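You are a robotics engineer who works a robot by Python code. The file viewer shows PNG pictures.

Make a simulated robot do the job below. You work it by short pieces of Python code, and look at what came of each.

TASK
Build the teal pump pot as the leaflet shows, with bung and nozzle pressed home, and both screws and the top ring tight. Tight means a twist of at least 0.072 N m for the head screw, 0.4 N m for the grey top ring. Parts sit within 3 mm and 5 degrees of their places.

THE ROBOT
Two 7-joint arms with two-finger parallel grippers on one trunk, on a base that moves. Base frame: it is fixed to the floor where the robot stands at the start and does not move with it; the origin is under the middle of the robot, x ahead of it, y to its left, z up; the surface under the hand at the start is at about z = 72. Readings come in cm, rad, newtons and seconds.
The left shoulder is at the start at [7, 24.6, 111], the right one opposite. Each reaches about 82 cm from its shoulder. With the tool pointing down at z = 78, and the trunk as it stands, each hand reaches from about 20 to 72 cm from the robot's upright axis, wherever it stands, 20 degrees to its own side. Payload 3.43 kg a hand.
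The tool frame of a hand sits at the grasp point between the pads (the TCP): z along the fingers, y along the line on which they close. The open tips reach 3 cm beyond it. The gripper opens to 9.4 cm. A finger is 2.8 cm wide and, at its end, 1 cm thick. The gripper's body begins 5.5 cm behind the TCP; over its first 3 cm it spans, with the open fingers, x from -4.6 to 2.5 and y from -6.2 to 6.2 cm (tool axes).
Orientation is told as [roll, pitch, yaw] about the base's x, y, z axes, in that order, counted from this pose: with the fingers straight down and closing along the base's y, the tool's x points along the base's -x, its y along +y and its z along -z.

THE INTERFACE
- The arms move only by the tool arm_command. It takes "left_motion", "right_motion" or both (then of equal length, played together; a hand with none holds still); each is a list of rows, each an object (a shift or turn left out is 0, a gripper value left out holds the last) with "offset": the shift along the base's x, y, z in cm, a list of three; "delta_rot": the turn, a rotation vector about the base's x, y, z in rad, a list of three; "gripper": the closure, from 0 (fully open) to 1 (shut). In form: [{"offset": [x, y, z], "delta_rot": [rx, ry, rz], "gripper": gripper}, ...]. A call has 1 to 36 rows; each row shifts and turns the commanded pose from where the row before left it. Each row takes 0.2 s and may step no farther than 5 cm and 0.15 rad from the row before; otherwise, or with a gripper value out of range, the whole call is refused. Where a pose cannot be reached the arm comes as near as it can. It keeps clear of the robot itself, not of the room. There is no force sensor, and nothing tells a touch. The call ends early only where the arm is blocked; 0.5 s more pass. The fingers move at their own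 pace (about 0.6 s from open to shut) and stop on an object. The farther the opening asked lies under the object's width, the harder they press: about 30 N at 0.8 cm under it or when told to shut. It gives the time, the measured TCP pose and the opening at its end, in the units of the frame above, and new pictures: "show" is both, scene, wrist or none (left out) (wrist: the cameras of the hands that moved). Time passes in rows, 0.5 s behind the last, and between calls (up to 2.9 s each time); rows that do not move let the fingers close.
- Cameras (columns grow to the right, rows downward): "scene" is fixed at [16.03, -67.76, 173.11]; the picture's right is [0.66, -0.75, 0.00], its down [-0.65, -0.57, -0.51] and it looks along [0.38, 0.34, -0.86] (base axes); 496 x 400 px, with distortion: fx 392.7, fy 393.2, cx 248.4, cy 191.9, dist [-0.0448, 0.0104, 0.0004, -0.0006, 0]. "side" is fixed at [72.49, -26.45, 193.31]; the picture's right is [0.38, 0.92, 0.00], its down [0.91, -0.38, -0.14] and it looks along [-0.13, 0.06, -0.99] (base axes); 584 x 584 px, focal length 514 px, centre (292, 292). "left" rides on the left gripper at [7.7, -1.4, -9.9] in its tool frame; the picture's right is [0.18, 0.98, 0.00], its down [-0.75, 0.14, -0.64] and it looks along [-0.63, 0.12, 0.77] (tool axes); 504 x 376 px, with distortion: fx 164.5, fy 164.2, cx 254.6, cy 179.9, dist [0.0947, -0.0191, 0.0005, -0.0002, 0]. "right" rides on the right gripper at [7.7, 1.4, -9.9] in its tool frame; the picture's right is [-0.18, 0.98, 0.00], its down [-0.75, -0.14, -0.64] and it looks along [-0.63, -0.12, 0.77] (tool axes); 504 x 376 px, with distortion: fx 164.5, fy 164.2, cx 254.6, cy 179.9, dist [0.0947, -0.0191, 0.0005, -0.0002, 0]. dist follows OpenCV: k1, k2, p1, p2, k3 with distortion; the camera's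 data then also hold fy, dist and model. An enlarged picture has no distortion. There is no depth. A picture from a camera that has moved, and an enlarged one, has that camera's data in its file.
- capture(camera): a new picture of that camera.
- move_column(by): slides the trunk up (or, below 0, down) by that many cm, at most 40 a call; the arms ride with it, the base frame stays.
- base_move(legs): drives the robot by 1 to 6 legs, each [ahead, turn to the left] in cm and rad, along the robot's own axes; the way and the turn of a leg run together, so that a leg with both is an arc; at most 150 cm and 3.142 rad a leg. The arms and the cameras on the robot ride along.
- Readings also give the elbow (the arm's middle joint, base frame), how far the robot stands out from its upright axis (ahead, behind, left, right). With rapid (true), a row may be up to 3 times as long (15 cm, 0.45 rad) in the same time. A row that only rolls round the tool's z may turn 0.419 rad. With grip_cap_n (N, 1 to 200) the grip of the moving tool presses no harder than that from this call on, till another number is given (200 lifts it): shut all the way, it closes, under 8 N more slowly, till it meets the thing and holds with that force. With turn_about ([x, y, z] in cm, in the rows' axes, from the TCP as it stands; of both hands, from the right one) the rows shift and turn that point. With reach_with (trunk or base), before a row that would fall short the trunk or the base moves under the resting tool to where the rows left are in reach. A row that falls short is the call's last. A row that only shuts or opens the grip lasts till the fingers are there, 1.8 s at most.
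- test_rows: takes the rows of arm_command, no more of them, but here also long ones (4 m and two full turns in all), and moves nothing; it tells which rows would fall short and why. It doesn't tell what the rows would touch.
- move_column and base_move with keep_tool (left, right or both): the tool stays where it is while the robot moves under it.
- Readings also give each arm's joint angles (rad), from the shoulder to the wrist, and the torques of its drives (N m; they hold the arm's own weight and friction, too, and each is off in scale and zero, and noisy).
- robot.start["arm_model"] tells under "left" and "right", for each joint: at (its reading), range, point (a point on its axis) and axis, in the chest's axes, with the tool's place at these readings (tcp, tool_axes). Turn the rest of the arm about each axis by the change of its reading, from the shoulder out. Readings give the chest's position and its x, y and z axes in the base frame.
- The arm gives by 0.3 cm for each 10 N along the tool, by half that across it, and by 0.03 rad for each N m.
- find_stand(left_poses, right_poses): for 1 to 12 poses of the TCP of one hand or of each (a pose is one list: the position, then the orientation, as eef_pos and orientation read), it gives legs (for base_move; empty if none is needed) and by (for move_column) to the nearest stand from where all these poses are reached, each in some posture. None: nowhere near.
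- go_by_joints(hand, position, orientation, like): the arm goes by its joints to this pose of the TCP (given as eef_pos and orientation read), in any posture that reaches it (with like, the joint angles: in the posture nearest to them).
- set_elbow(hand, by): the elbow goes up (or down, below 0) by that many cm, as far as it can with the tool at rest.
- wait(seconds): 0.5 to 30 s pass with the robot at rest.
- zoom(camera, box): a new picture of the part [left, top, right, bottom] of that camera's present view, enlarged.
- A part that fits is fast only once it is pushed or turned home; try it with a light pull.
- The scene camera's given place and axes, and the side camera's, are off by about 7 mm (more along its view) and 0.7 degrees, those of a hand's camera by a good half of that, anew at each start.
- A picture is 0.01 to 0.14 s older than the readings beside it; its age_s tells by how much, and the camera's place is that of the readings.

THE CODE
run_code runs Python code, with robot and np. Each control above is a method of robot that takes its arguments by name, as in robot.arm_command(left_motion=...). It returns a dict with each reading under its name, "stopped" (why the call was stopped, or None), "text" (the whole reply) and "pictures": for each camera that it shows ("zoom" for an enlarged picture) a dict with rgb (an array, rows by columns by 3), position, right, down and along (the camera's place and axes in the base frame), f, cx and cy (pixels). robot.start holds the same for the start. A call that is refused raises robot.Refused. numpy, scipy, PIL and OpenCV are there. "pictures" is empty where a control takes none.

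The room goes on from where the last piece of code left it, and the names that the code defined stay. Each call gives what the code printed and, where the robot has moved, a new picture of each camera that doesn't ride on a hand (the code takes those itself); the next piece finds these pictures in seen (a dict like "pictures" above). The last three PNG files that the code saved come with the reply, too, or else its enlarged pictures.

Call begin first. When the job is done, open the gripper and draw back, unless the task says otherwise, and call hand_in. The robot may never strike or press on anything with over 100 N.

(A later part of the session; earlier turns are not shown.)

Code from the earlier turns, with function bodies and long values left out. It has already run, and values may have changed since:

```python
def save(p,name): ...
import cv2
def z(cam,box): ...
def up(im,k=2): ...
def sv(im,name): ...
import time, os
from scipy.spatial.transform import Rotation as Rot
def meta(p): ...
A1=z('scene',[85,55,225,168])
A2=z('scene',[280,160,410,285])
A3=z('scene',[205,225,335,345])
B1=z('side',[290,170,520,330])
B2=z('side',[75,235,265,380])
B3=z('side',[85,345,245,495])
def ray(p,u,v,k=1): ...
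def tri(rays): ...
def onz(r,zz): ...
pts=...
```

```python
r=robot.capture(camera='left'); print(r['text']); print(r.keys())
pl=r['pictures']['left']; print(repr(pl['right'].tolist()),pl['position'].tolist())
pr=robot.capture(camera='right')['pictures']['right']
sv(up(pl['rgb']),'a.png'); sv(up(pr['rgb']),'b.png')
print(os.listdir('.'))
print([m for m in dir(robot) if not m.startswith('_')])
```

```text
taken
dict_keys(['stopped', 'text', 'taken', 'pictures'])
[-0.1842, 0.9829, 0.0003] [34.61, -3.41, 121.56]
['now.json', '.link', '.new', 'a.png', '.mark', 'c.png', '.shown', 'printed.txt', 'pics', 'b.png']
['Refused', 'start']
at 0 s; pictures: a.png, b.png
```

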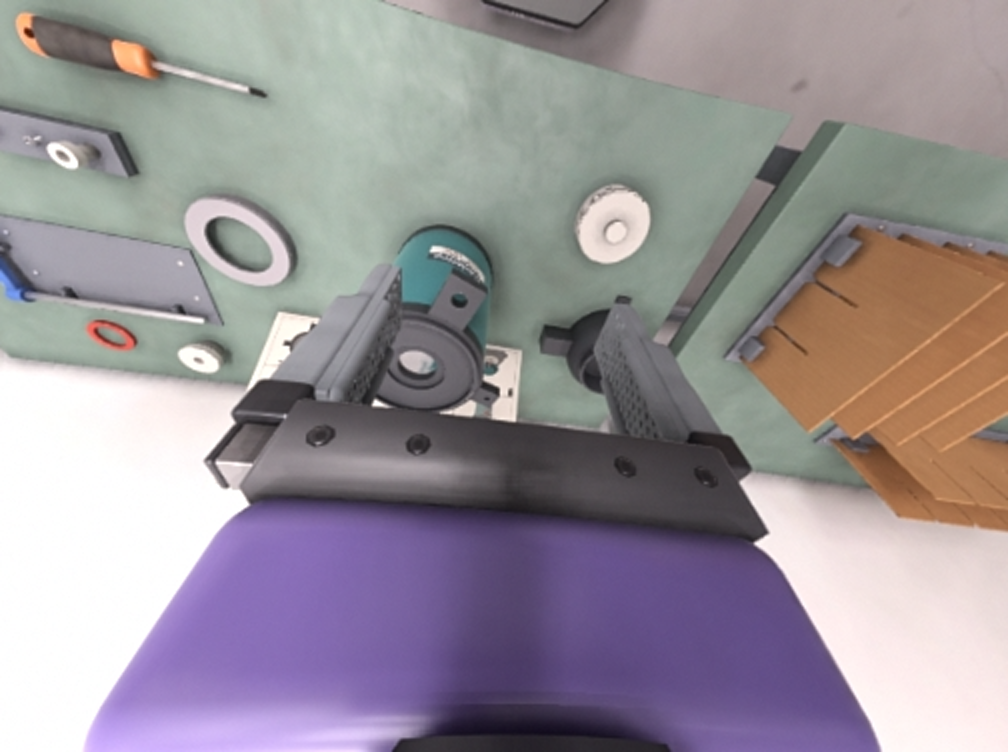

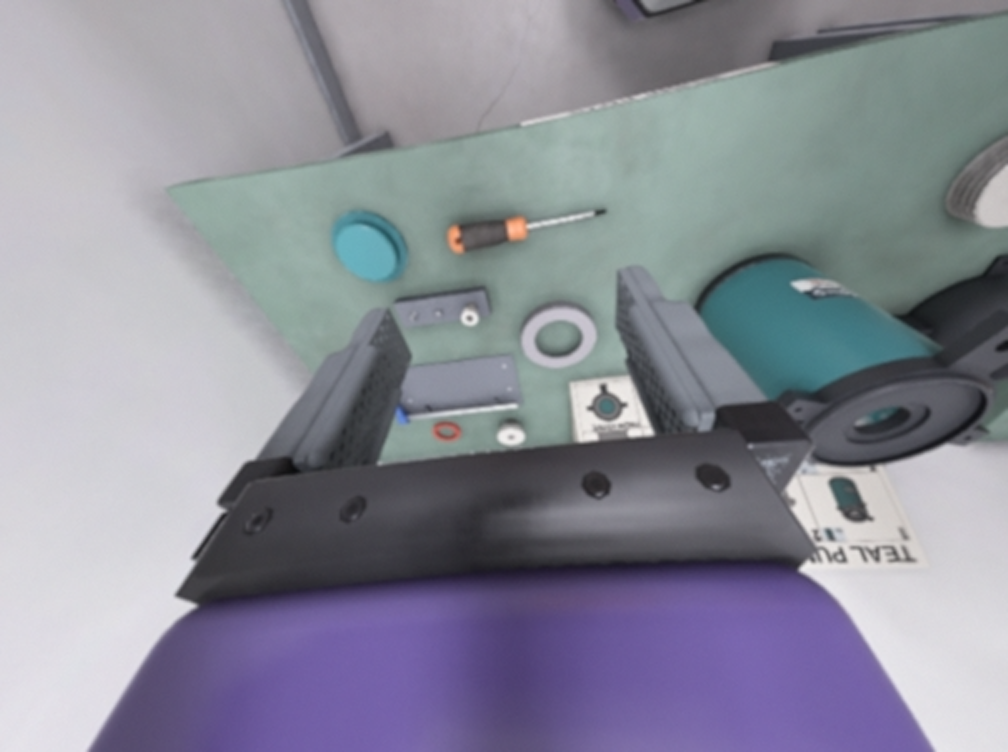

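```python
R0=np.diag([-1.,1,-1])
def o2R(o): return Rot.from_euler('xyz',o).as_matrix()@R0
def R2o(R): return Rot.from_matrix(R@R0).as_euler('xyz')
def RR(yaw=0,pitch=0,roll=0): return o2R(np.radians([roll,pitch,yaw]))
S=dict(robot.start)
def upd(r):
    for k,v in r.items():
        if k not in('pictures',): S[k]=v
    return r
def pos(h): return np.array(S[h+'_eef_pos'],float)
def rot(h): return o2R(S[h+'_orientation'])
def st(h=None):
    for hh in ([h] if h else ['left','right']):
        print(hh,pos(hh),np.degrees(S[hh+'_orientation']).round(2),'w',S[hh+'_grip_width'],'q',np.array(S[hh+'_joint angles']),'tq',np.array(S[hh+'_joint torques']),'elb',S[hh+'_elbow'])
CMD={h:[pos(h),rot(h)] for h in('left','right')}
def mkrows(p0,Ra,p1,Rb,step=2.5,astep=0.12,n=None):
    d=np.array(p1,float)-p0; rv=Rot.from_matrix(Rb@Ra.T).as_rotvec()
    if n is None: n=int(max(1,np.ceil(np.linalg.norm(d)/step-1e-9),np.ceil(np.linalg.norm(rv)/astep-1e-9)))
    return [{'offset':(d/n).tolist(),'delta_rot':(rv/n).tolist()} for _ in range(n)]
def send(h,rows,**kw):
    r=None
    for i in range(0,len(rows),36):
        ch=rows[i:i+36]
        r=upd(robot.arm_command(**{h+'_motion':ch},**kw))
        for w in ch:
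            CMD[h][0]=CMD[h][0]+np.array(w.get('offset',[0,0,0])); CMD[h][1]=Rot.from_rotvec(w.get('delta_rot',[0,0,0])).as_matrix()@CMD[h][1]
        if r['stopped']:
            print('STOPPED',r['stopped']); print(r['text']); CMD[h]=[pos(h),rot(h)]
            raise RuntimeError('stopped')
    return r
def go(h,p=None,R=None,step=2.5,astep=0.12,n=None,**kw):
    p=CMD[h][0] if p is None else np.array(p,float); R=CMD[h][1] if R is None else R
    return send(h,mkrows(CMD[h][0],CMD[h][1],p,R,step,astep,n),**kw)
def rel(h,d,**kw): return go(h,CMD[h][0]+np.array(d,float),**kw)
def err(h): return pos(h)-CMD[h][0], np.degrees(Rot.from_matrix(rot(h)@CMD[h][1].T).as_rotvec())
def test(h,p,R):
    return robot.test_rows(**{h+'_motion':mkrows(CMD[h][0],CMD[h][1],p,R,5,0.15)[:36]})['text']
ps=robot.start['pictures']['scene'];pd=robot.start['pictures']['side']
def rayd(p,u,v):
    if 'dist' in p:
        K=np.array([[p['f'],0,p['cx']],[0,p['fy'],p['cy']],[0,0,1]])
        x,y=cv2.undistortPoints(np.array([[[u,v]]],float),K,np.array(p['dist']))[0,0]
        d=np.array(p['right'])*x+np.array(p['down'])*y+np.array(p['along']); return np.array(p['position'],float),d/np.linalg.norm(d)
    return ray(p,u,v)
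for n,(a,b) in {'leafTL':((218,26),(487,373)),'leafTR':((330,95),(272,461)),'leafBR':((284,183),(252,377)),'tabFR':((452,235),(91,539))}.items():
    print(n,*tri([rayd(ps,*a),rayd(pd,*b)]))
for uv in [(11,293),(441,130),(543,353),(91,539)]: print(onz(rayd(pd,*uv),72))
r=rel('right',[0,0,2]); print(r['text']); print(err('right'))
r=rel('right',[0,0,0]); print(err('right'))
r=rel('right',[0,0,0]); print(err('right'))
r=rel('right',[0,0,-2]); print(err('right'))
```

```text
leafTL [87.031  6.551 97.631] [0.397, 0.397]
leafTR [ 85.996 -35.506  98.041] [0.757, 0.757]
leafBR [ 70.498 -35.16   72.709] [0.878, 0.878]
tabFR [ 89.916 -81.919  71.001] [0.923, 0.923]
[ 30.591 -81.554  72.   ]
[32.691 30.479 72.   ]
[92.102 29.111 72.   ]
[ 90.245 -82.363  72.   ]
time_s: 1.3
left_eef_pos: [42.46, -1.95, 111.55]
left_orientation: [-0.001, 0.001, 0.0]
left_grip_width: 9.41
left_joint angles: [2.334, 0.236, 1.285, 1.574, 1.728, 1.84, -2.513]
left_joint torques: [11.46, 2.26, 6.51, -5.93, -0.11, 0.22, 0.01]
left_elbow: [28.49, 28.62, 130.11]
right_eef_pos: [34.36, -40.56, 109.9]
right_orientation: [0.003, -0.002, 0.0]
right_grip_width: 9.41
right_joint angles: [1.874, 1.613, 1.845, 2.101, 0.049, -2.88, 1.878]
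right_joint torques: [5.8, -3.74, 6.71, -2.05, -0.01, 0.1, -0.06]
right_elbow: [8.29, -53.67, 112.16]
right joints allow a turn about the tool's z of: [1.222, -4.712]
trunk travel left (down, up): [-69.0, 15.0]
robot x, y, heading: [-0.11, 0.01, 0.005]
stands out: [48.2, 27.2, 35.3, 60.2]
chest position: [-0.0, 0.07, 111.03]
chest axes: [[1.0, 0.0, -0.0002], [0.0, 1.0, 0.0002], [0.0002, -0.0002, 1.0]]
(array([ 0.04, -0.02,  0.  ]), array([ 0.115, -0.115,  0.   ]))
(array([ 0.03, -0.03,  0.  ]), array([ 0.115, -0.115,  0.   ]))
(array([ 0.04, -0.02,  0.  ]), array([ 0.115, -0.115,  0.   ]))
(array([0.08, 0.  , 0.18]), array([-0.   , -0.115,  0.   ]))
at 3 s; pictures: scene, side
```

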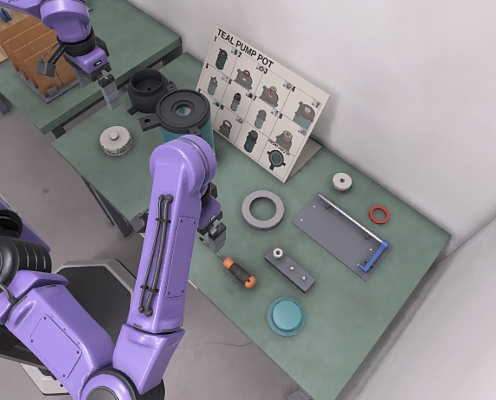

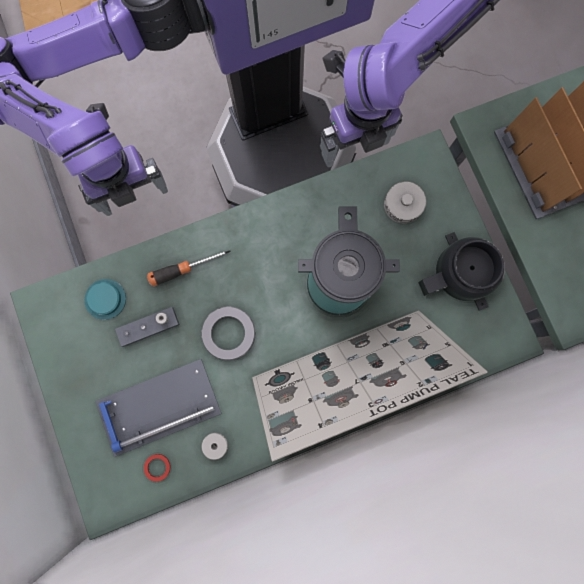

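```python
VIEWS=[]
def tiles(cam,boxes):
    return [z(cam,list(b)) for b in boxes]
HB=[(x,y,x+168,y+125) for y in (0,110) for x in (0,112,224,336)]
HB=[(x,y,x+168,y+125) for y in (0,110) for x in (10,168,326)]
def snap(h,boxes=HB):
    r=upd(robot.wait(seconds=0.5))
    T=tiles(h,boxes)
    VIEWS.append(dict(cam=h,p=pos(h),R=rot(h),T=T)); return VIEWS[-1]
def mosaic(T,f=400,x0=-1.35,x1=1.35,y0=-1.05,y1=0.4):
    W=int((x1-x0)*f);H=int((y1-y0)*f); out=np.zeros((H,W,3),np.uint8)
    for t in T:
        s=f/t['f']; M=np.array([[s,0,-t['cx']*s-x0*f],[0,s,-t['cy']*s-y0*f]])
        im=cv2.warpAffine(np.asarray(t['rgb']).astype(np.uint8),M,(W,H),flags=cv2.INTER_LINEAR)
        m=cv2.warpAffine(np.ones(t['rgb'].shape[:2],np.uint8),M,(W,H),flags=cv2.INTER_NEAREST); m=cv2.erode(m,np.ones((3,3)))>0
        out[m]=im[m]
    return out
t0=time.time()
print(test('right',[42,-45,92],RR(0)))
go('right',[42,-45,92],RR(0)); print(err('right')); st('right')
v=snap('right'); print(time.time()-t0); print([ (t['f'],t['cx'],t['cy'],t['rgb'].shape) for t in v['T']])
sv(mosaic(v['T']),'a.png')
```

```text
every row is in reach
(array([ 0.28,  0.06, -0.08]), array([0.172, 0.   , 0.   ]))
right [ 42.28 -44.94  91.92] [0.17 0.   0.  ] w 9.41 q [ 1.782  1.576  1.36   1.925 -0.956 -1.909  0.963] tq [ 7.88 -2.14  8.28  0.   -0.09  0.11 -0.07] elb [9.49, -53.49, 110.91]
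4.795177459716797
[(531.8, 721.7, 536.8, (376, 504, 3)), (508.7, 259.4, 529.6, (376, 504, 3)), (531.0, -203.2, 536.9, (376, 504, 3)), (509.6, 708.3, 210.1, (376, 504, 3)), (501.3, 259.2, 210.0, (376, 504, 3)), (508.2, -189.6, 210.0, (376, 504, 3))]
at 5 s; pictures: scene, side, a.png
```

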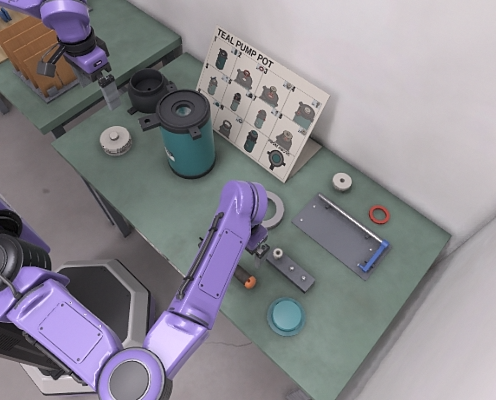

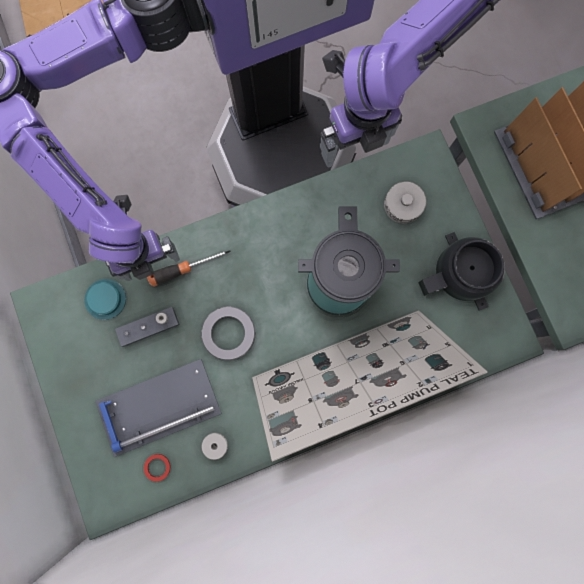

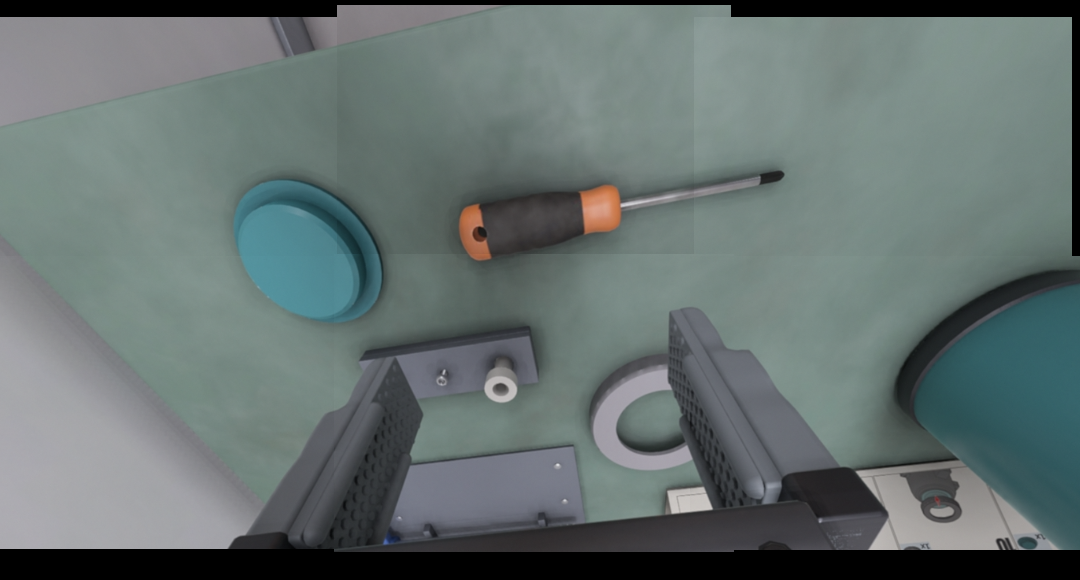

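```python
print(err('right'))
def trygo(h,p,R,**kw):
    t=test(h,p,R)
    if 'every row is in reach' not in t:
        print('skip',p,t); return False
    go(h,p,R,**kw); return True
for p,R in [([50,-52,90],RR(-45)),([52,-50,90],RR(45)),([52,-42,90],RR(100)),([50,-45,90],RR(170)),([55,-45,92],RR(60,-20,0)),([58,-48,90],RR(0,-30,0))]:
    if trygo('right',p,R,step=3,astep=0.14):
        e=err('right'); v=snap('right'); print(p,e,err('right'),S['right_joint angles'],S['chest position'])
sv(np.vstack([mosaic(v['T'],250) for v in VIEWS[1:4]]),'a.png')
sv(np.vstack([mosaic(v['T'],250) for v in VIEWS[4:7]]),'b.png')
```

```text
(array([ 0.3 ,  0.02, -0.13]), array([ 0.172, -0.115,  0.   ]))
[50, -52, 90] (array([-0.04, -0.08, -0.08]), array([-0.122,  0.041, -0.092])) (array([-0.05, -0.08, -0.09]), array([-0.284, -0.041,  0.022])) [1.766, 1.333, 1.279, 1.433, -0.962, -1.78, 1.428] [-0.0, 0.07, 111.03]
[52, -50, 90] (array([ 0.13, -0.06,  0.12]), array([ 0.162, -0.   , -0.08 ])) (array([ 0.13, -0.06,  0.1 ]), array([ 0.162, -0.   , -0.08 ])) [1.679, 1.264, 1.389, 1.395, -0.955, -1.812, -0.091] [-0.04, 0.08, 110.61]
[52, -42, 90] (array([ 0.02, -0.15, -0.07]), array([-0.026, -0.179,  0.096])) (array([ 0.04, -0.12, -0.06]), array([ 0.03 , -0.169,  0.038])) [1.658, 1.225, 1.428, 1.581, -0.969, -1.822, -0.82] [-0.04, 0.03, 110.34]
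[50, -45, 90] (array([-0.02,  0.01, -0.08]), array([ 0.312,  0.119, -0.061])) (array([ 0.  , -0.  , -0.04]), array([ 0.292,  0.007, -0.061])) [1.628, 1.311, 1.477, 1.604, -0.965, -1.855, -2.087] [0.06, 0.0, 110.12]
[55, -45, 92] (array([0.21, 0.1 , 0.01]), array([ 0.276,  0.027, -0.124])) (array([0.21, 0.1 , 0.01]), array([0.253, 0.102, 0.01 ])) [1.801, 1.262, 1.285, 1.382, -0.735, -1.569, -0.518] [-0.05, -0.02, 109.5]
[58, -48, 90] (array([ 0.22, -0.02,  0.06]), array([-0.148, -0.31 ,  0.028])) (array([ 0.23, -0.02,  0.06]), array([ 0.   , -0.252,  0.057])) [1.854, 1.36, 1.136, 1.595, -1.374, -1.051, 0.56] [-0.05, 0.0, 110.4]
at 24 s; pictures: scene, side, a.png, b.png
```

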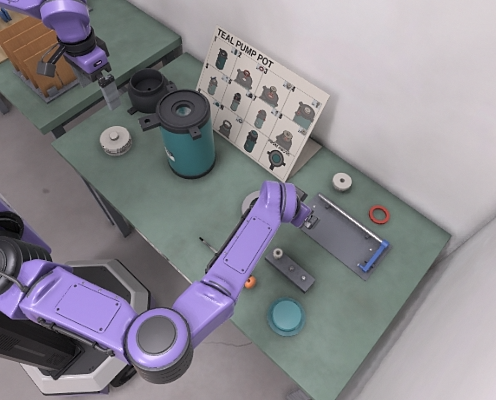

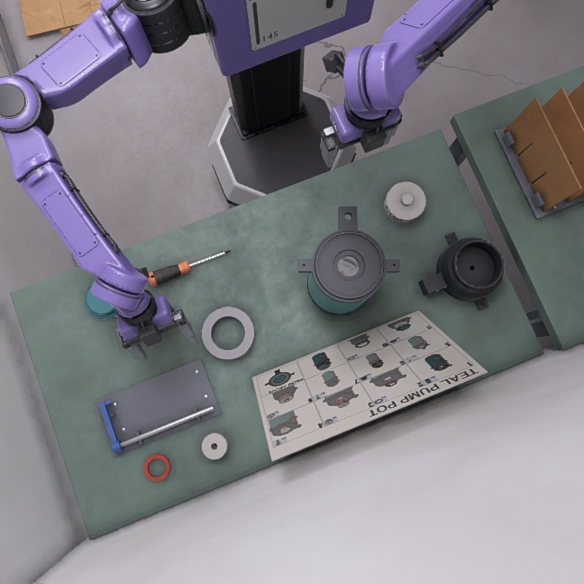

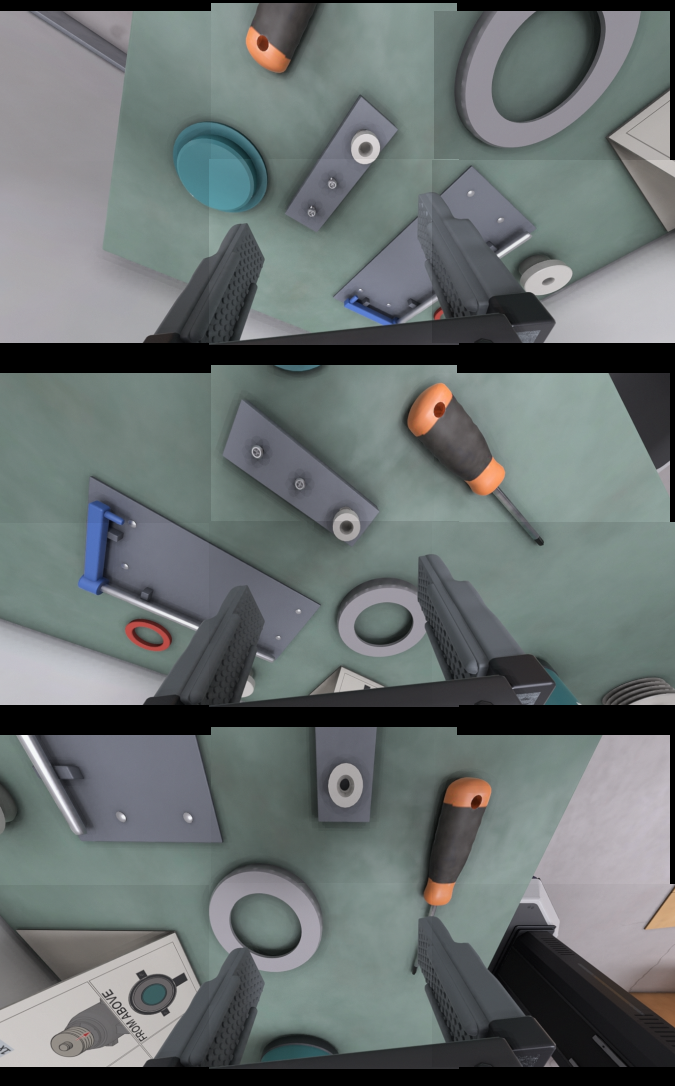

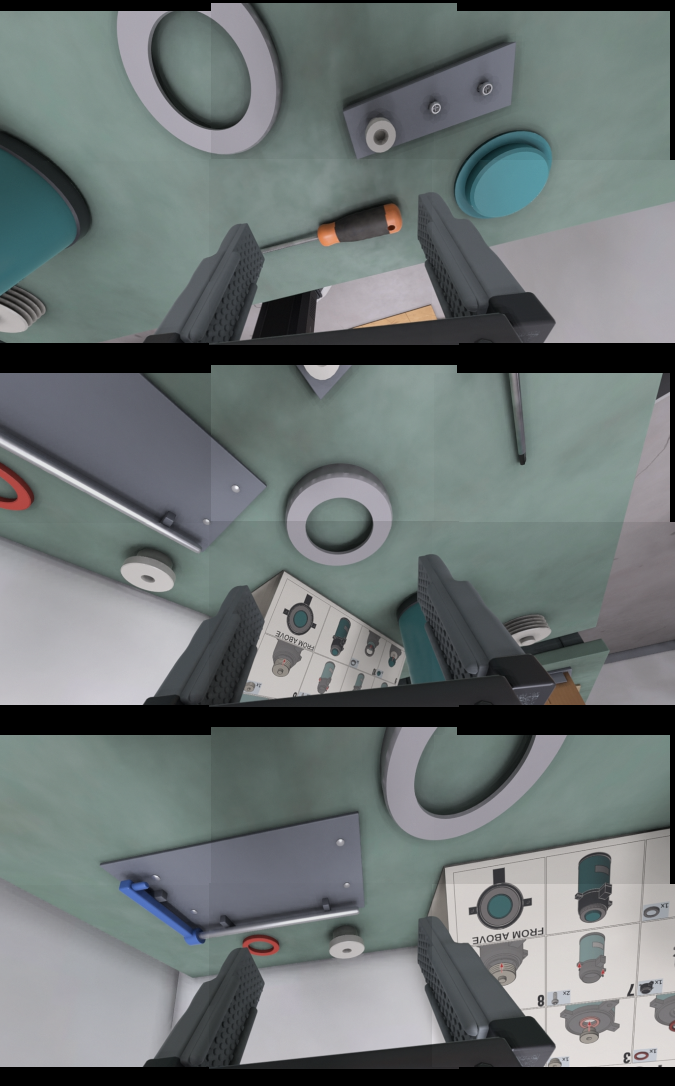

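```python
def look(p,tgt,roll=0):
    d=np.array(tgt,float)-np.array(p,float); d/=np.linalg.norm(d)
    yaw=np.degrees(np.arctan2(d[1],d[0])); pit=-np.degrees(np.arccos(-d[2]))
    return RR(yaw,pit,0)@Rot.from_euler('z',roll,degrees=True).as_matrix()
n0=len(VIEWS)
L=[78,-22,85]
for p,t,ro in [([56,-40,96],L,0),([58,-32,103],L,-60),([60,-30,106],[78,-22,85],60),([52,-30,100],[78,-22,92],110),([55,-32,104],[76,-20,80],-110),([50,-32,106],[58,-8,96],0),([55,-28,110],[58,-8,96],-50)]:
    if trygo('right',p,look(p,t,ro),step=3,astep=0.14):
        v=snap('right'); print(p,err('right'),S['right_joint angles'],S['chest position'])
sv(np.vstack([mosaic(v['T'],250) for v in VIEWS[n0:n0+4]]),'a.png')
sv(np.vstack([mosaic(v['T'],250) for v in VIEWS[n0+4:]]),'b.png')
```

```text
[56, -40, 96] (array([ 0.23, -0.17, -0.08]), array([ 0.42 , -0.356, -0.233])) [1.803, 1.576, 1.112, 1.728, -0.222, -0.606, -1.23] [0.06, 0.03, 110.94]
[58, -32, 103] (array([ 0.08, -0.18,  0.14]), array([ 0.167, -0.463,  0.135])) [2.021, 1.403, 1.197, 1.929, -1.316, -0.833, -0.759] [0.05, 0.03, 110.94]
[60, -30, 106] (array([0.12, 0.  , 0.19]), array([-0.121,  0.123, -0.406])) [2.14, 1.204, 1.162, 1.803, -1.199, -1.066, 1.531] [0.06, -0.1, 110.77]
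[52, -30, 100] (array([ 0.07, -0.33,  0.1 ]), array([ 0.083,  0.374, -0.243])) [2.429, 1.777, 0.565, 2.335, -2.512, -0.517, 2.957] [0.06, 0.01, 111.33]
skip [55, -32, 104] right hand would fall short: row 3, 4, 5, 6, 7, 8, 9, 10, 11, 12, 13, 14, 15, 16 (row 3: joint 1, 7 at its end (1 is at the shoulder); short by 0.2 cm and 0.052 rad; another posture of the arm reaches the last pose; with reach_with the robot looks for a place from which the rows are in reach)
[50, -32, 106] (array([ 0.03, -0.23,  0.09]), array([ 0.171, -0.145, -0.101])) [2.836, 1.447, 0.281, 1.754, 0.047, -1.236, -1.065] [-0.03, 0.04, 111.03]
[55, -28, 110] (array([-0.12, -0.29, -0.07]), array([0.32 , 0.21 , 0.014])) [2.419, 1.044, 0.682, 1.47, 0.197, -1.449, -1.857] [-0.02, 0.02, 111.32]
at 45 s; pictures: scene, side, a.png, b.png
```

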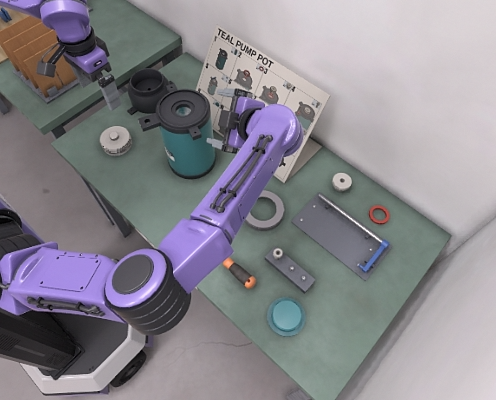

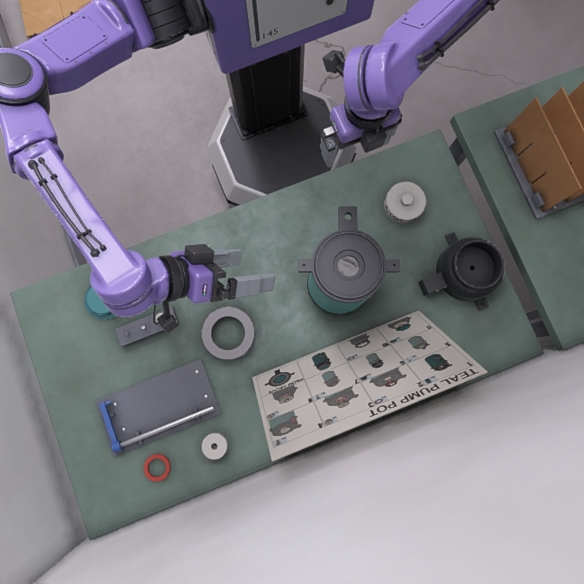

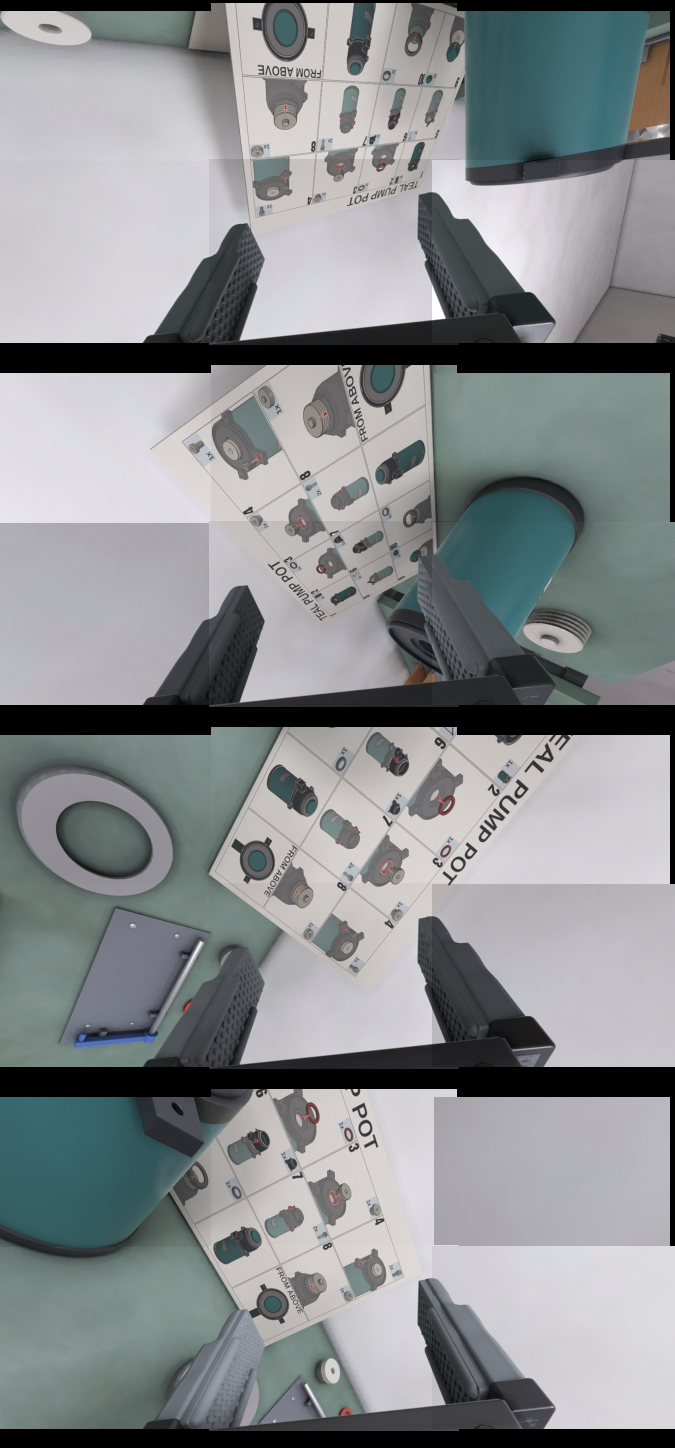

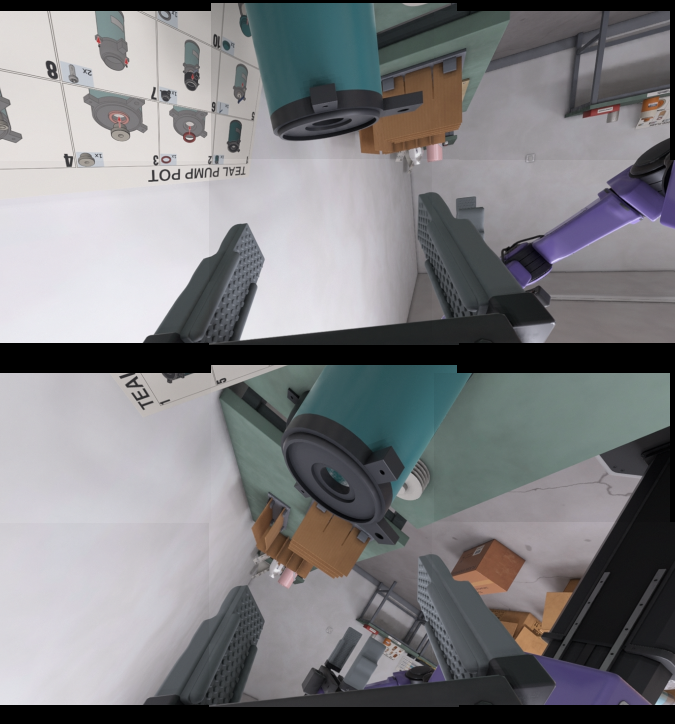

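```python
def handpts(h,w=9.4):
    sg=1 if h=='right' else -1
    P=[]
    for x in(-1.4,1.4):
        for y in(-w/2-1,-w/2,w/2,w/2+1):
            for zz in(3,0,-3,-5.5): P.append([x,y,zz])
    for x in(-4.6,-1,2.5):
        for y in(-6.2,-3,0,3,6.2):
            for zz in(-5.5,-8.5,-12): P.append([x,y,zz])
    for dx in(-2,2.5):
        for dy in(-2.5,2.5):
            for dz in(-3,1.5): P.append([7.7+dx,1.4*sg+dy,-9.9+dz])
    for a in np.arange(0,6.28,0.785):
        for zz in(-15,-19,-23): P.append([5*np.cos(a),5*np.sin(a),zz])
    return np.array(P)
POT=np.array([58.3,-8.4]); POTH=96.5
def clear(h,p,R):
    W=p+handpts(h)@R.T
    rr=np.linalg.norm(W[:,:2]-POT,axis=1)
    dp=np.hypot(np.maximum(rr-11.5,0),np.maximum(W[:,2]-POTH,0)).min()
    n=np.array([-0.853,0,0.522]); dl=np.maximum((W-np.array([70.5,0,72]))@n,0); dy=np.maximum(np.maximum(W[:,1]-8,-36.5-W[:,1]),0); dl=np.hypot(np.minimum(np.where(W[:,2]>98.5,np.maximum(dl,W[:,2]-98.5),dl),99),dy).min()
    return dict(pot=dp,leaf=dl,table=W[:,2].min()-72,wall=90-W[:,0].max())
def pathclear(h,p,R):
    p0,Ra=CMD[h]; rv=Rot.from_matrix(R@Ra.T).as_rotvec(); o={}
    for s in np.linspace(0,1,21):
        c=clear(h,p0+(np.array(p)-p0)*s,Rot.from_rotvec(rv*s).as_matrix()@Ra)
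        for k in c:o[k]=round(float(min(o.get(k,99),c[k])),1)
    return o
def trygo(h,p,R,mind=3,**kw):
    c=pathclear(h,p,R)
    if min(c.values())<mind: print('skip (clearance)',p,c); return False
    t=test(h,p,R)
    if 'every row is in reach' not in t:
        print('skip',p,t); return False
    go(h,p,R,**kw); return True
n0=len(VIEWS)
trygo('right',[50,-32,108],RR(60),step=3)
print(S['right_joint angles'])
for p,R in [([55,-20,106],RR(70)),([56,-22,106],RR(20,-15)),([55,-24,105],RR(110,0,10))]:
    if trygo('right',p,R,step=3,astep=0.14):
        v=snap('right'); print(p,err('right'),S['right_joint angles'],S['chest position'])
trygo('right',[42,-48,100],RR(30),step=3)
st()
sv(np.vstack([mosaic(v['T'],300) for v in VIEWS[n0:]]),'a.png')
```

```text
[2.838, 0.424, 0.127, 1.665, -0.049, -1.461, -0.459]
[55, -20, 106] (array([ 0.18, -0.27,  0.1 ]), array([ 0.034, -0.074, -0.271])) [2.597, 0.22, 0.349, 1.478, 0.028, -1.442, -0.463] [0.08, 0.12, 110.98]
[56, -22, 106] (array([ 0.02, -0.21,  0.07]), array([-0.022, -0.264, -0.206])) [2.761, 0.164, 0.15, 1.674, 0.093, -1.004, 0.073] [0.16, -0.01, 110.89]
[55, -24, 105] (array([ 0.14, -0.34,  0.16]), array([ 0.103, -0.117, -0.221])) [2.443, 0.351, 0.48, 1.332, -0.028, -1.777, -1.005] [0.17, -0.01, 110.89]
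left [ 42.44  -1.98 111.56] [-0.06  0.06  0.  ] w 9.41 q [ 2.334  0.236  1.283  1.576  1.73   1.834 -2.512] tq [11.03  2.3   6.02 -5.75 -0.13  0.19 -0.02] elb [28.27, 28.68, 130.38]
right [ 42.27 -48.22 100.04] [-0.23 -0.4  29.62] w 9.41 q [ 2.962  0.476 -0.412  1.826 -0.112 -1.143 -0.485] tq [ 8.6  -9.28  2.77 -6.15  0.03  0.11 -0.05] elb [14.14, -39.08, 135.59]
at 59 s; pictures: scene, side, a.png
```

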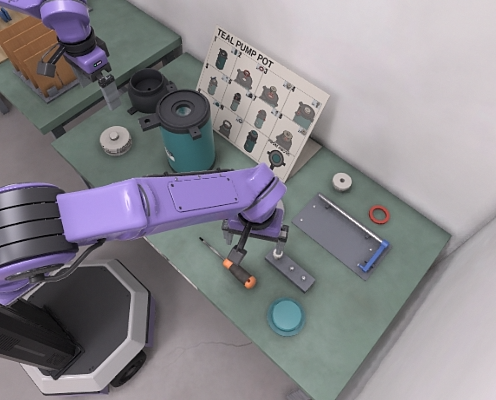

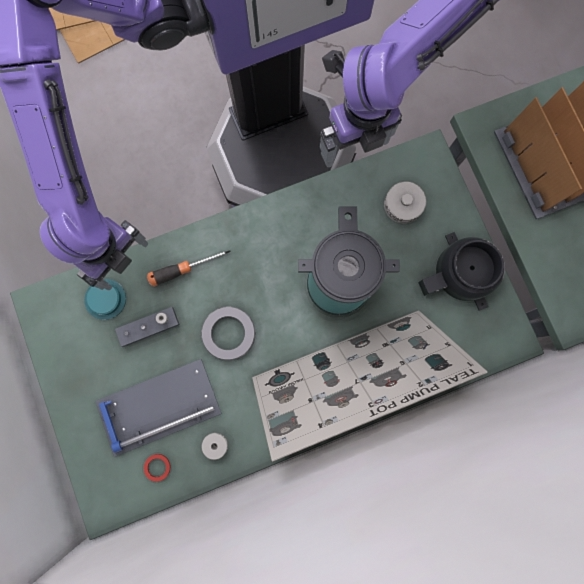

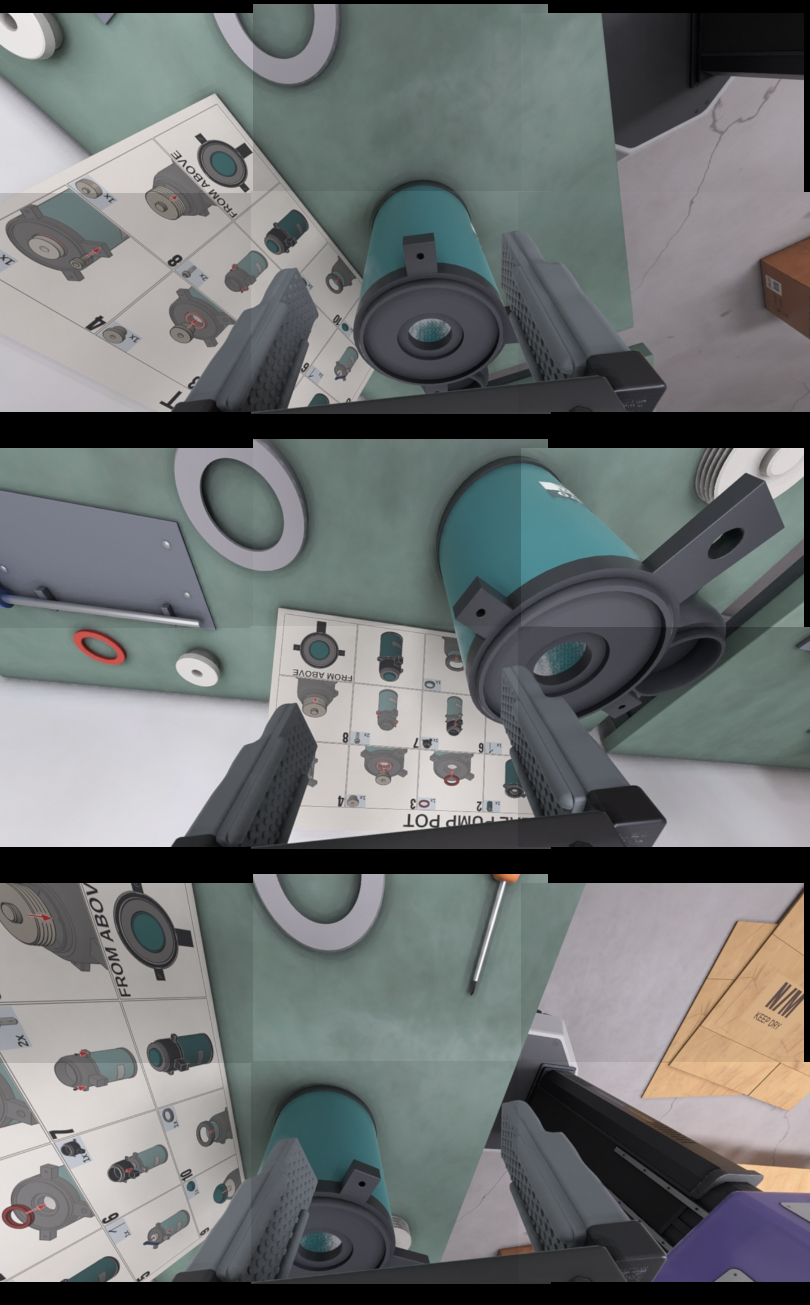

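```python
n0=len(VIEWS)
for p,R in [([50,-4,108],RR(-20)),([56,2,108],RR(-60)),([60,-5,108],RR(0,-25)),([62,0,108],RR(-30,-45)),([60,3,108],RR(-10,-55)@Rot.from_euler('z',60,degrees=True).as_matrix()),([60,2,108],RR(-10,-55)@Rot.from_euler('z',-50,degrees=True).as_matrix()),([58,4,107],RR(-95,0,-10)),([55,6,107],RR(-130,0,0)),([55,12,104],RR(-50,-20)),([58,18,95],RR(0,-10)),([58,20,95],RR(-50,0))]:
    if trygo('left',p,R,step=3,astep=0.14):
        v=snap('left'); print(p,err('left'),S['left_joint angles'],S['chest position'])
st()
sv(np.vstack([mosaic(v['T'],220) for v in VIEWS[n0:n0+5]]),'a.png')
sv(np.vstack([mosaic(v['T'],220) for v in VIEWS[n0+5:]]),'b.png')
```

```text
[50, -4, 108] (array([-0.08, -0.24,  0.02]), array([ 0.103, -0.22 ,  0.061])) [2.169, 0.077, 1.246, 1.257, 1.623, 1.857, -3.012] [0.03, -0.06, 110.89]
skip [56, 2, 108] left hand would fall short: row 1, 2, 3, 4, 5 (row 1: joint 7 at its end (1 is at the shoulder); short by 1.6 cm and 0.14 rad; another posture of the arm reaches the last pose; with reach_with the robot looks for a place from which the rows are in reach)
[60, -5, 108] (array([-0.01, -0.13, -0.06]), array([-0.052, -0.21 , -0.139])) [2.133, 0.007, 1.197, 1.147, 1.396, 1.531, -2.512] [0.03, -0.06, 110.89]
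[62, 0, 108] (array([-0.35,  0.02,  0.11]), array([ 0.385, -0.064,  0.112])) [2.072, 0.443, 1.253, 1.6, 1.243, 0.986, -2.646] [0.02, -0.05, 110.89]
[60, 3, 108] (array([-0.11,  0.27,  0.13]), array([-0.037,  0.252, -0.141])) [2.368, 0.372, 0.939, 1.836, 0.929, 0.958, -2.906] [0.03, -0.04, 110.88]
[60, 2, 108] (array([-0.05,  0.29, -0.19]), array([-0.221,  0.235,  0.113])) [2.04, 0.483, 1.29, 1.817, 0.656, 1.276, -1.227] [-0.0, -0.07, 111.04]
skip [58, 4, 107] left hand would fall short: row 9, 10, 11, 12, 13, 14, 15, 16, 17 (row 9: joint 7 at its end (1 is at the shoulder); short by 0.2 cm and 0.14 rad; another posture of the arm reaches the last pose; with reach_with the robot looks for a place from which the rows are in reach)
[55, 6, 107] (array([-0.08, -0.04, -0.04]), array([-0.081, -0.007,  0.34 ])) [2.578, -0.188, 0.328, 1.292, 0.412, -1.496, -1.445] [-0.19, -0.06, 111.04]
[55, 12, 104] (array([-0.15,  0.16, -0.13]), array([ 0.028, -0.117,  0.02 ])) [2.756, -0.145, 0.101, 1.709, 0.698, -0.944, -0.737] [0.06, -0.05, 110.94]
[58, 18, 95] (array([-0.04,  0.09,  0.  ]), array([0.113, 0.203, 0.134])) [2.496, -0.223, -0.012, 1.583, 0.468, -0.867, 0.208] [0.07, -0.05, 110.95]
[58, 20, 95] (array([-0.23,  0.16, -0.09]), array([ 0.051,  0.118, -0.076])) [2.398, -0.01, 0.117, 1.429, 0.227, -1.143, -0.421] [0.06, -0.05, 110.95]
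left [57.77 20.16 94.91] [ -0.06   0.11 -50.08] w 9.41 q [ 2.398 -0.01   0.117  1.429  0.227 -1.143 -0.421] tq [14.69 -0.67  0.02 -7.67 -0.09  0.19  0.01] elb [28.93, 24.08, 130.05]
right [ 42.03 -48.26  99.99] [-0.4  -0.17 29.79] w 9.41 q [ 2.965  0.475 -0.412  1.826 -0.112 -1.147 -0.485] tq [ 9.16 -8.86  2.89 -6.29 -0.01  0.04 -0.03] elb [14.14, -38.76, 135.29]
at 86 s; pictures: scene, side, a.png, b.png
```

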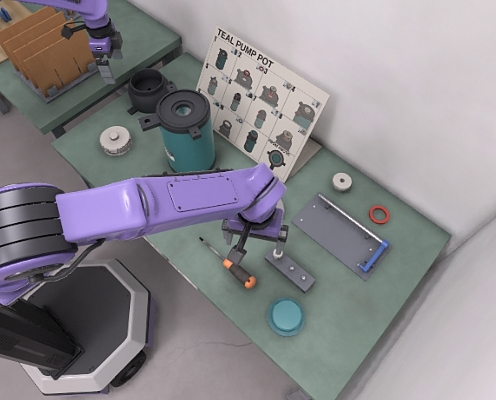

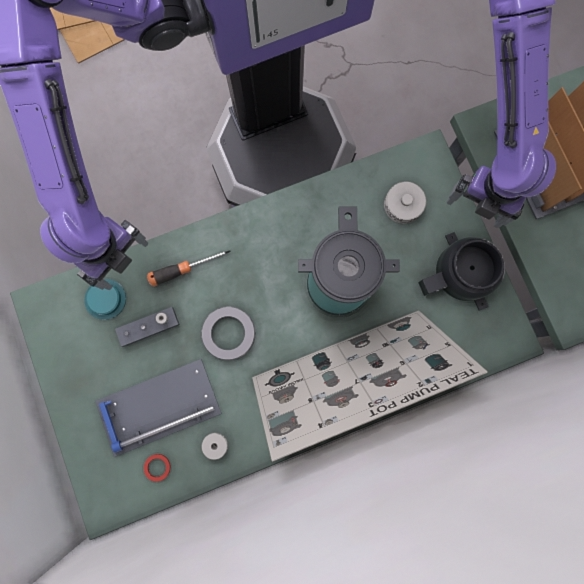

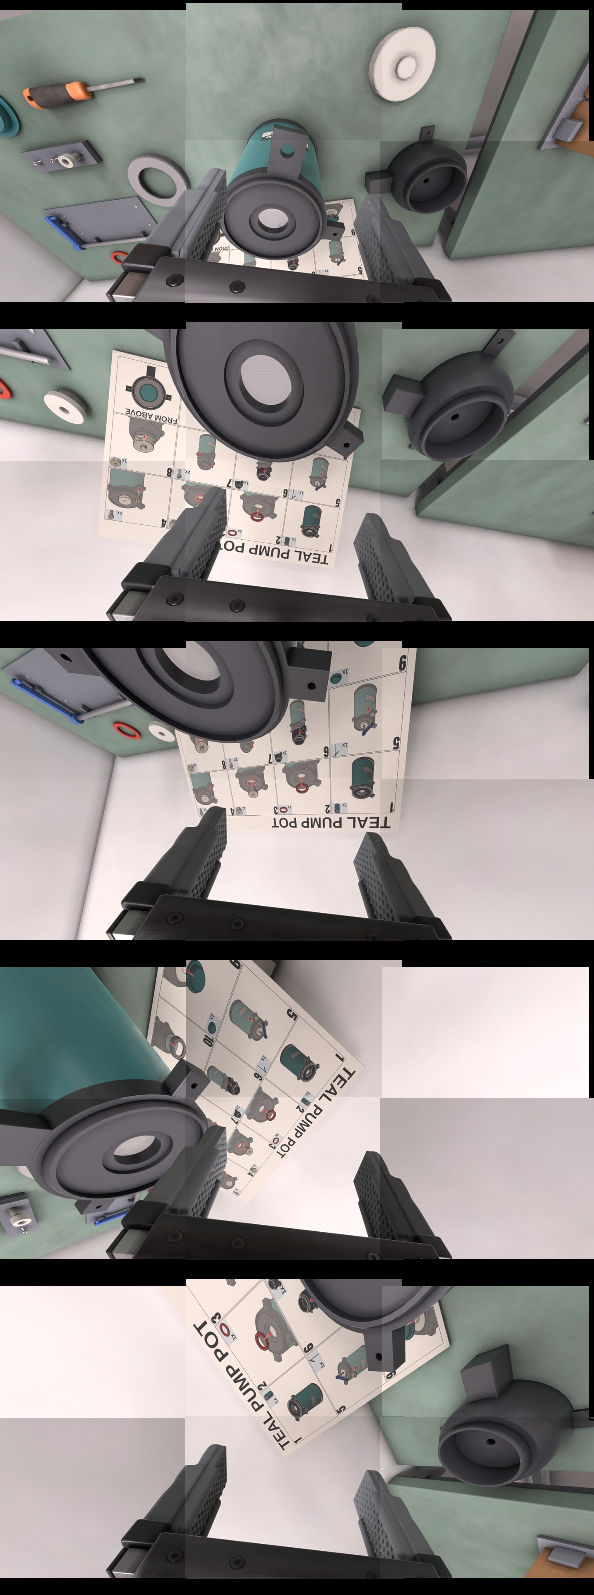

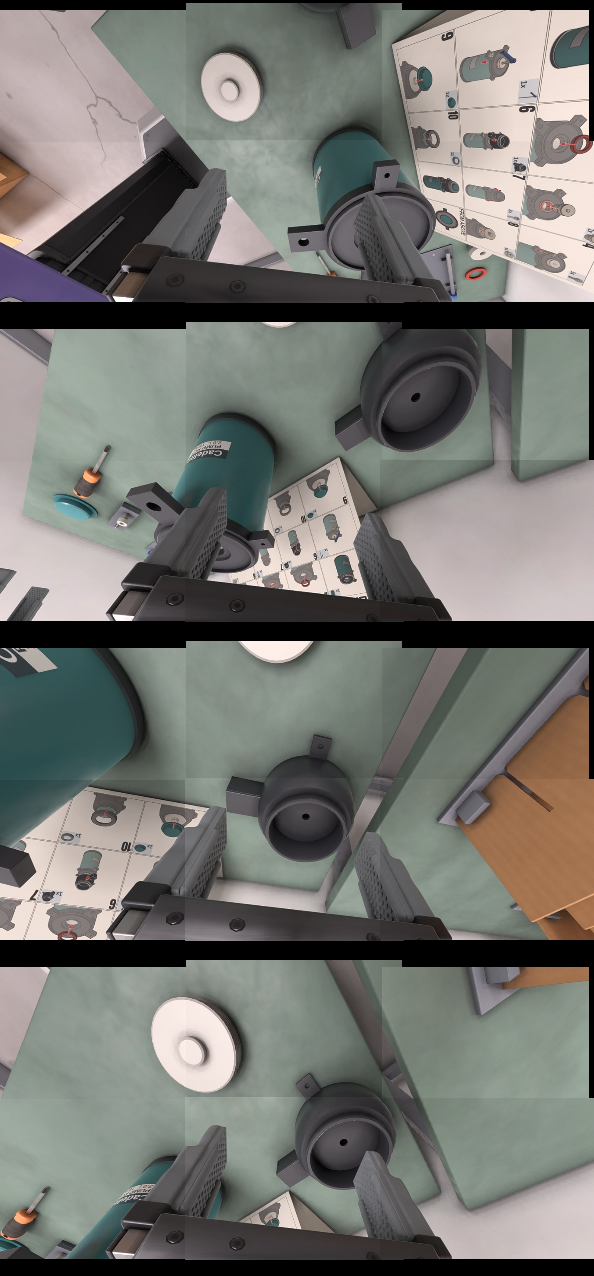

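```python
def camR(t): 
    M=np.array([t['right'],t['down'],t['along']],float).T; u,s,vt=np.linalg.svd(M); return u@vt
for v in VIEWS[::3]:
    t=v['T'][0]; print(v['cam'],v['R'].T@(np.array(t['position'])-v['p']), Rot.from_matrix(v['R'].T@camR(t)).as_rotvec())
FV=[dict(cam='scene',T=tiles('scene',[(195,20,295,100),(245,55,345,135),(200,85,300,165),(235,110,335,190)])),dict(cam='side',T=tiles('side',[(245,350,365,470),(320,320,440,440),(380,295,500,415)]))]
ALL=VIEWS+FV
# leaflet plane
O=np.array([70.5,-35.2,72.5]); eu=np.array([0.0235,1,0]); eu/=np.linalg.norm(eu); ev=np.array([15.5,-0.36,25.3]); ev-=eu*(ev@eu); ev/=np.linalg.norm(ev)
SC=22; Wd,Hd=int(46*SC),int(34*SC)
def Hplane(t,O,eu,ev,SC):
    K=np.array([[t['f'],0,t['cx']-0.5],[0,t['f'],t['cy']-0.5],[0,0,1]]); Rc=camR(t)
    return K@Rc.T@np.array([eu/SC,ev/SC,O-np.array(t['position'])]).T
sift=cv2.SIFT_create(4000,contrastThreshold=0.03)
O2=O-2*eu-2*ev
FE=[]
for i,v in enumerate(ALL):
    kp=[];ds=[]
    for j,t in enumerate(v['T']):
        H=Hplane(t,O2,eu,ev,SC); g=cv2.cvtColor(np.asarray(t['rgb']).astype(np.uint8),cv2.COLOR_RGB2GRAY)
        im=cv2.warpPerspective(g,H,(Wd,Hd),flags=cv2.WARP_INVERSE_MAP|cv2.INTER_CUBIC)
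        m=cv2.warpPerspective(np.full(g.shape,255,np.uint8),H,(Wd,Hd),flags=cv2.WARP_INVERSE_MAP|cv2.INTER_NEAREST)
        yy,xx=np.mgrid[:Hd,:Wd]; m[(H[2,0]*xx+H[2,1]*yy+H[2,2])<3]=0
        m=cv2.erode(m,np.ones((15,15)))
        if m.sum()==0: continue
        k,d=sift.detectAndCompute(im,m)
        for a,b in zip(k,d if d is not None else []):
            q=H@np.array([*a.pt,1]); q=q[:2]/q[2]
            kp.append([*a.pt,(q[0]+0.5-t['cx'])/t['f'],(q[1]+0.5-t['cy'])/t['f'],a.size]); ds.append(b)
    FE.append((np.array(kp),np.array(ds,np.float32)))
print([len(f[0]) for f in FE])
bf=cv2.BFMatcher(); MT={}
for i in range(len(ALL)):
    for j in range(i+1,len(ALL)):
        if len(FE[i][0])<20 or len(FE[j][0])<20: continue
        mm=bf.knnMatch(FE[i][1],FE[j][1],k=3)
        g=[(m[0].queryIdx,m[0].trainIdx) for m in mm if m[0].distance<0.7*m[2].distance and np.linalg.norm(FE[i][0][m[0].queryIdx,:2]-FE[j][0][m[0].trainIdx,:2])<4*SC]
        if len(g)<15: continue
        g=np.array(g); Hh,inl=cv2.findHomography(FE[i][0][g[:,0],:2],FE[j][0][g[:,1],:2],cv2.RANSAC,1.5)
        if Hh is not None and inl.sum()>=15: MT[i,j]=g[inl[:,0]>0]
print({k:len(v) for k,v in MT.items()})
```

```text
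right [ 7.76   1.4   -9.981] [-0.504 -0.611  1.675]
right [ 7.697  1.526 -9.945] [-0.507 -0.611  1.676]
right [ 7.847  1.412 -9.925] [-0.504 -0.608  1.677]
right [  7.727   1.194 -10.089] [-0.506 -0.61   1.675]
right [ 7.617  1.436 -9.978] [-0.506 -0.61   1.677]
right [ 7.729  1.499 -9.877] [-0.506 -0.608  1.676]
left [  7.753  -1.493 -10.001] [-0.58  -0.484  1.325]
left [ 7.784 -1.541 -9.899] [-0.58  -0.482  1.324]
left [ 7.699 -1.395 -9.943] [-0.58  -0.483  1.322]
[189, 7, 17, 274, 0, 411, 1186, 1494, 1335, 1444, 1160, 1208, 112, 1132, 1396, 953, 1176, 3358, 2755, 2457, 1093, 1932, 2680, 1291, 304, 4068, 2987]
{(0, 8): 20, (0, 13): 24, (0, 15): 29, (0, 21): 18, (0, 22): 18, (3, 5): 82, (3, 6): 114, (3, 7): 126, (3, 8): 105, (3, 9): 120, (3, 10): 91, (3, 13): 132, (3, 14): 75, (3, 15): 70, (3, 16): 28, (3, 17): 111, (3, 18): 15, (3, 21): 76, (3, 25): 81, (3, 26): 79, (5, 6): 86, (5, 7): 90, (5, 8): 92, (5, 9): 125, (5, 10): 103, (5, 13): 101, (5, 14): 94, (5, 15): 59, (5, 16): 23, (5, 17): 51, (5, 18): 18, (5, 21): 108, (5, 22): 16, (5, 23): 16, (5, 25): 58, (5, 26): 63, (6, 7): 233, (6, 8): 263, (6, 9): 372, (6, 10): 306, (6, 11): 154, (6, 13): 254, (6, 14): 201, (6, 15): 234, (6, 16): 32, (6, 17): 189, (6, 18): 105, (6, 19): 85, (6, 20): 19, (6, 21): 209, (6, 22): 33, (6, 23): 31, (6, 25): 172, (6, 26): 191, (7, 8): 518, (7, 9): 347, (7, 10): 324, (7, 11): 216, (7, 12): 20, (7, 13): 258, (7, 14): 270, (7, 15): 202, (7, 16): 40, (7, 17): 225, (7, 18): 176, (7, 19): 128, (7, 20): 57, (7, 21): 249, (7, 22): 100, (7, 23): 49, (7, 25): 191, (7, 26): 223, (8, 9): 413, (8, 10): 397, (8, 11): 325, (8, 12): 16, (8, 13): 337, (8, 14): 325, (8, 15): 240, (8, 16): 33, (8, 17): 253, (8, 18): 208, (8, 19): 193, (8, 20): 84, (8, 21): 259, (8, 22): 120, (8, 23): 64, (8, 25): 227, (8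, 26): 269, (9, 10): 585, (9, 11): 282, (9, 12): 16, (9, 13): 347, (9, 14): 338, (9, 15): 281, (9, 16): 54, (9, 17): 363, (9, 18): 330, (9, 19): 287, (9, 20): 190, (9, 21): 341, (9, 22): 97, (9, 23): 91, (9, 25): 270, (9, 26): 338, (10, 11): 209, (10, 13): 296, (10, 14): 322, (10, 15): 248, (10, 16): 53, (10, 17): 199, (10, 18): 218, (10, 19): 174, (10, 20): 60, (10, 21): 338, (10, 22): 95, (10, 23): 73, (10, 25): 192, (10, 26): 230, (11, 12): 54, (11, 13): 192, (11, 14): 234, (11, 15): 199, (11, 16): 32, (11, 17): 267, (11, 18): 310, (11, 19): 313, (11, 20): 206, (11, 21): 161, (11, 22): 118, (11, 23): 62, (11, 25): 238, (11, 26): 296, (12, 17): 41, (12, 18): 35, (12, 19): 40, (12, 20): 42, (12, 25): 29, (12, 26): 32, (13, 14): 237, (13, 15): 222, (13, 16): 74, (13, 17): 234, (13, 18): 132, (13, 19): 79, (13, 20): 20, (13, 21): 257, (13, 22): 56, (13, 25): 161, (13, 26): 252, (14, 15): 172, (14, 16): 39, (14, 17): 130, (14, 18): 115, (14, 19): 114, (14, 20): 55, (14, 21): 179, (14, 22): 102, (14, 23): 44, (14, 25): 135, (14, 26): 161, (15, 16): 71, (15, 17): 224, (15, 18): 117, (15, 19): 160, (15, 20): 75, (15, 21): 249, (15, 22): 145, (15, 23): 110, (15, 25): 172, (15, 26): 218, (16, 17): 92, (16, 18): 37, (16, 19): 41, (16, 20): 45, (16, 21): 75, (16, 22): 70, (16, 23): 20, (16, 24): 19, (16, 25): 38, (16, 26): 79, (17, 18): 529, (17, 19): 415, (17, 20): 302, (17, 21): 358, (17, 22): 179, (17, 23): 136, (17, 25): 450, (17, 26): 560, (18, 19): 543, (18, 20): 383, (18, 21): 389, (18, 22): 144, (18, 23): 150, (18, 25): 369, (18, 26): 464, (19, 20): 356, (19, 21): 255, (19, 22): 152, (19, 23): 209, (19, 25): 309, (19, 26): 406, (20, 21): 130, (20, 22): 89, (20, 23): 81, (20, 25): 243, (20, 26): 324, (21, 22): 179, (21, 23): 255, (21, 24): 24, (21, 25): 282, (21, 26): 378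, (22, 23): 122, (22, 24): 50, (22, 25): 84, (22, 26): 188, (23, 24): 20, (23, 25): 123, (23, 26): 168, (24, 26): 16, (25, 26): 633}
at 86 s; pictures: 270_zoom.png, 271_zoom.png, 272_zoom.png
```

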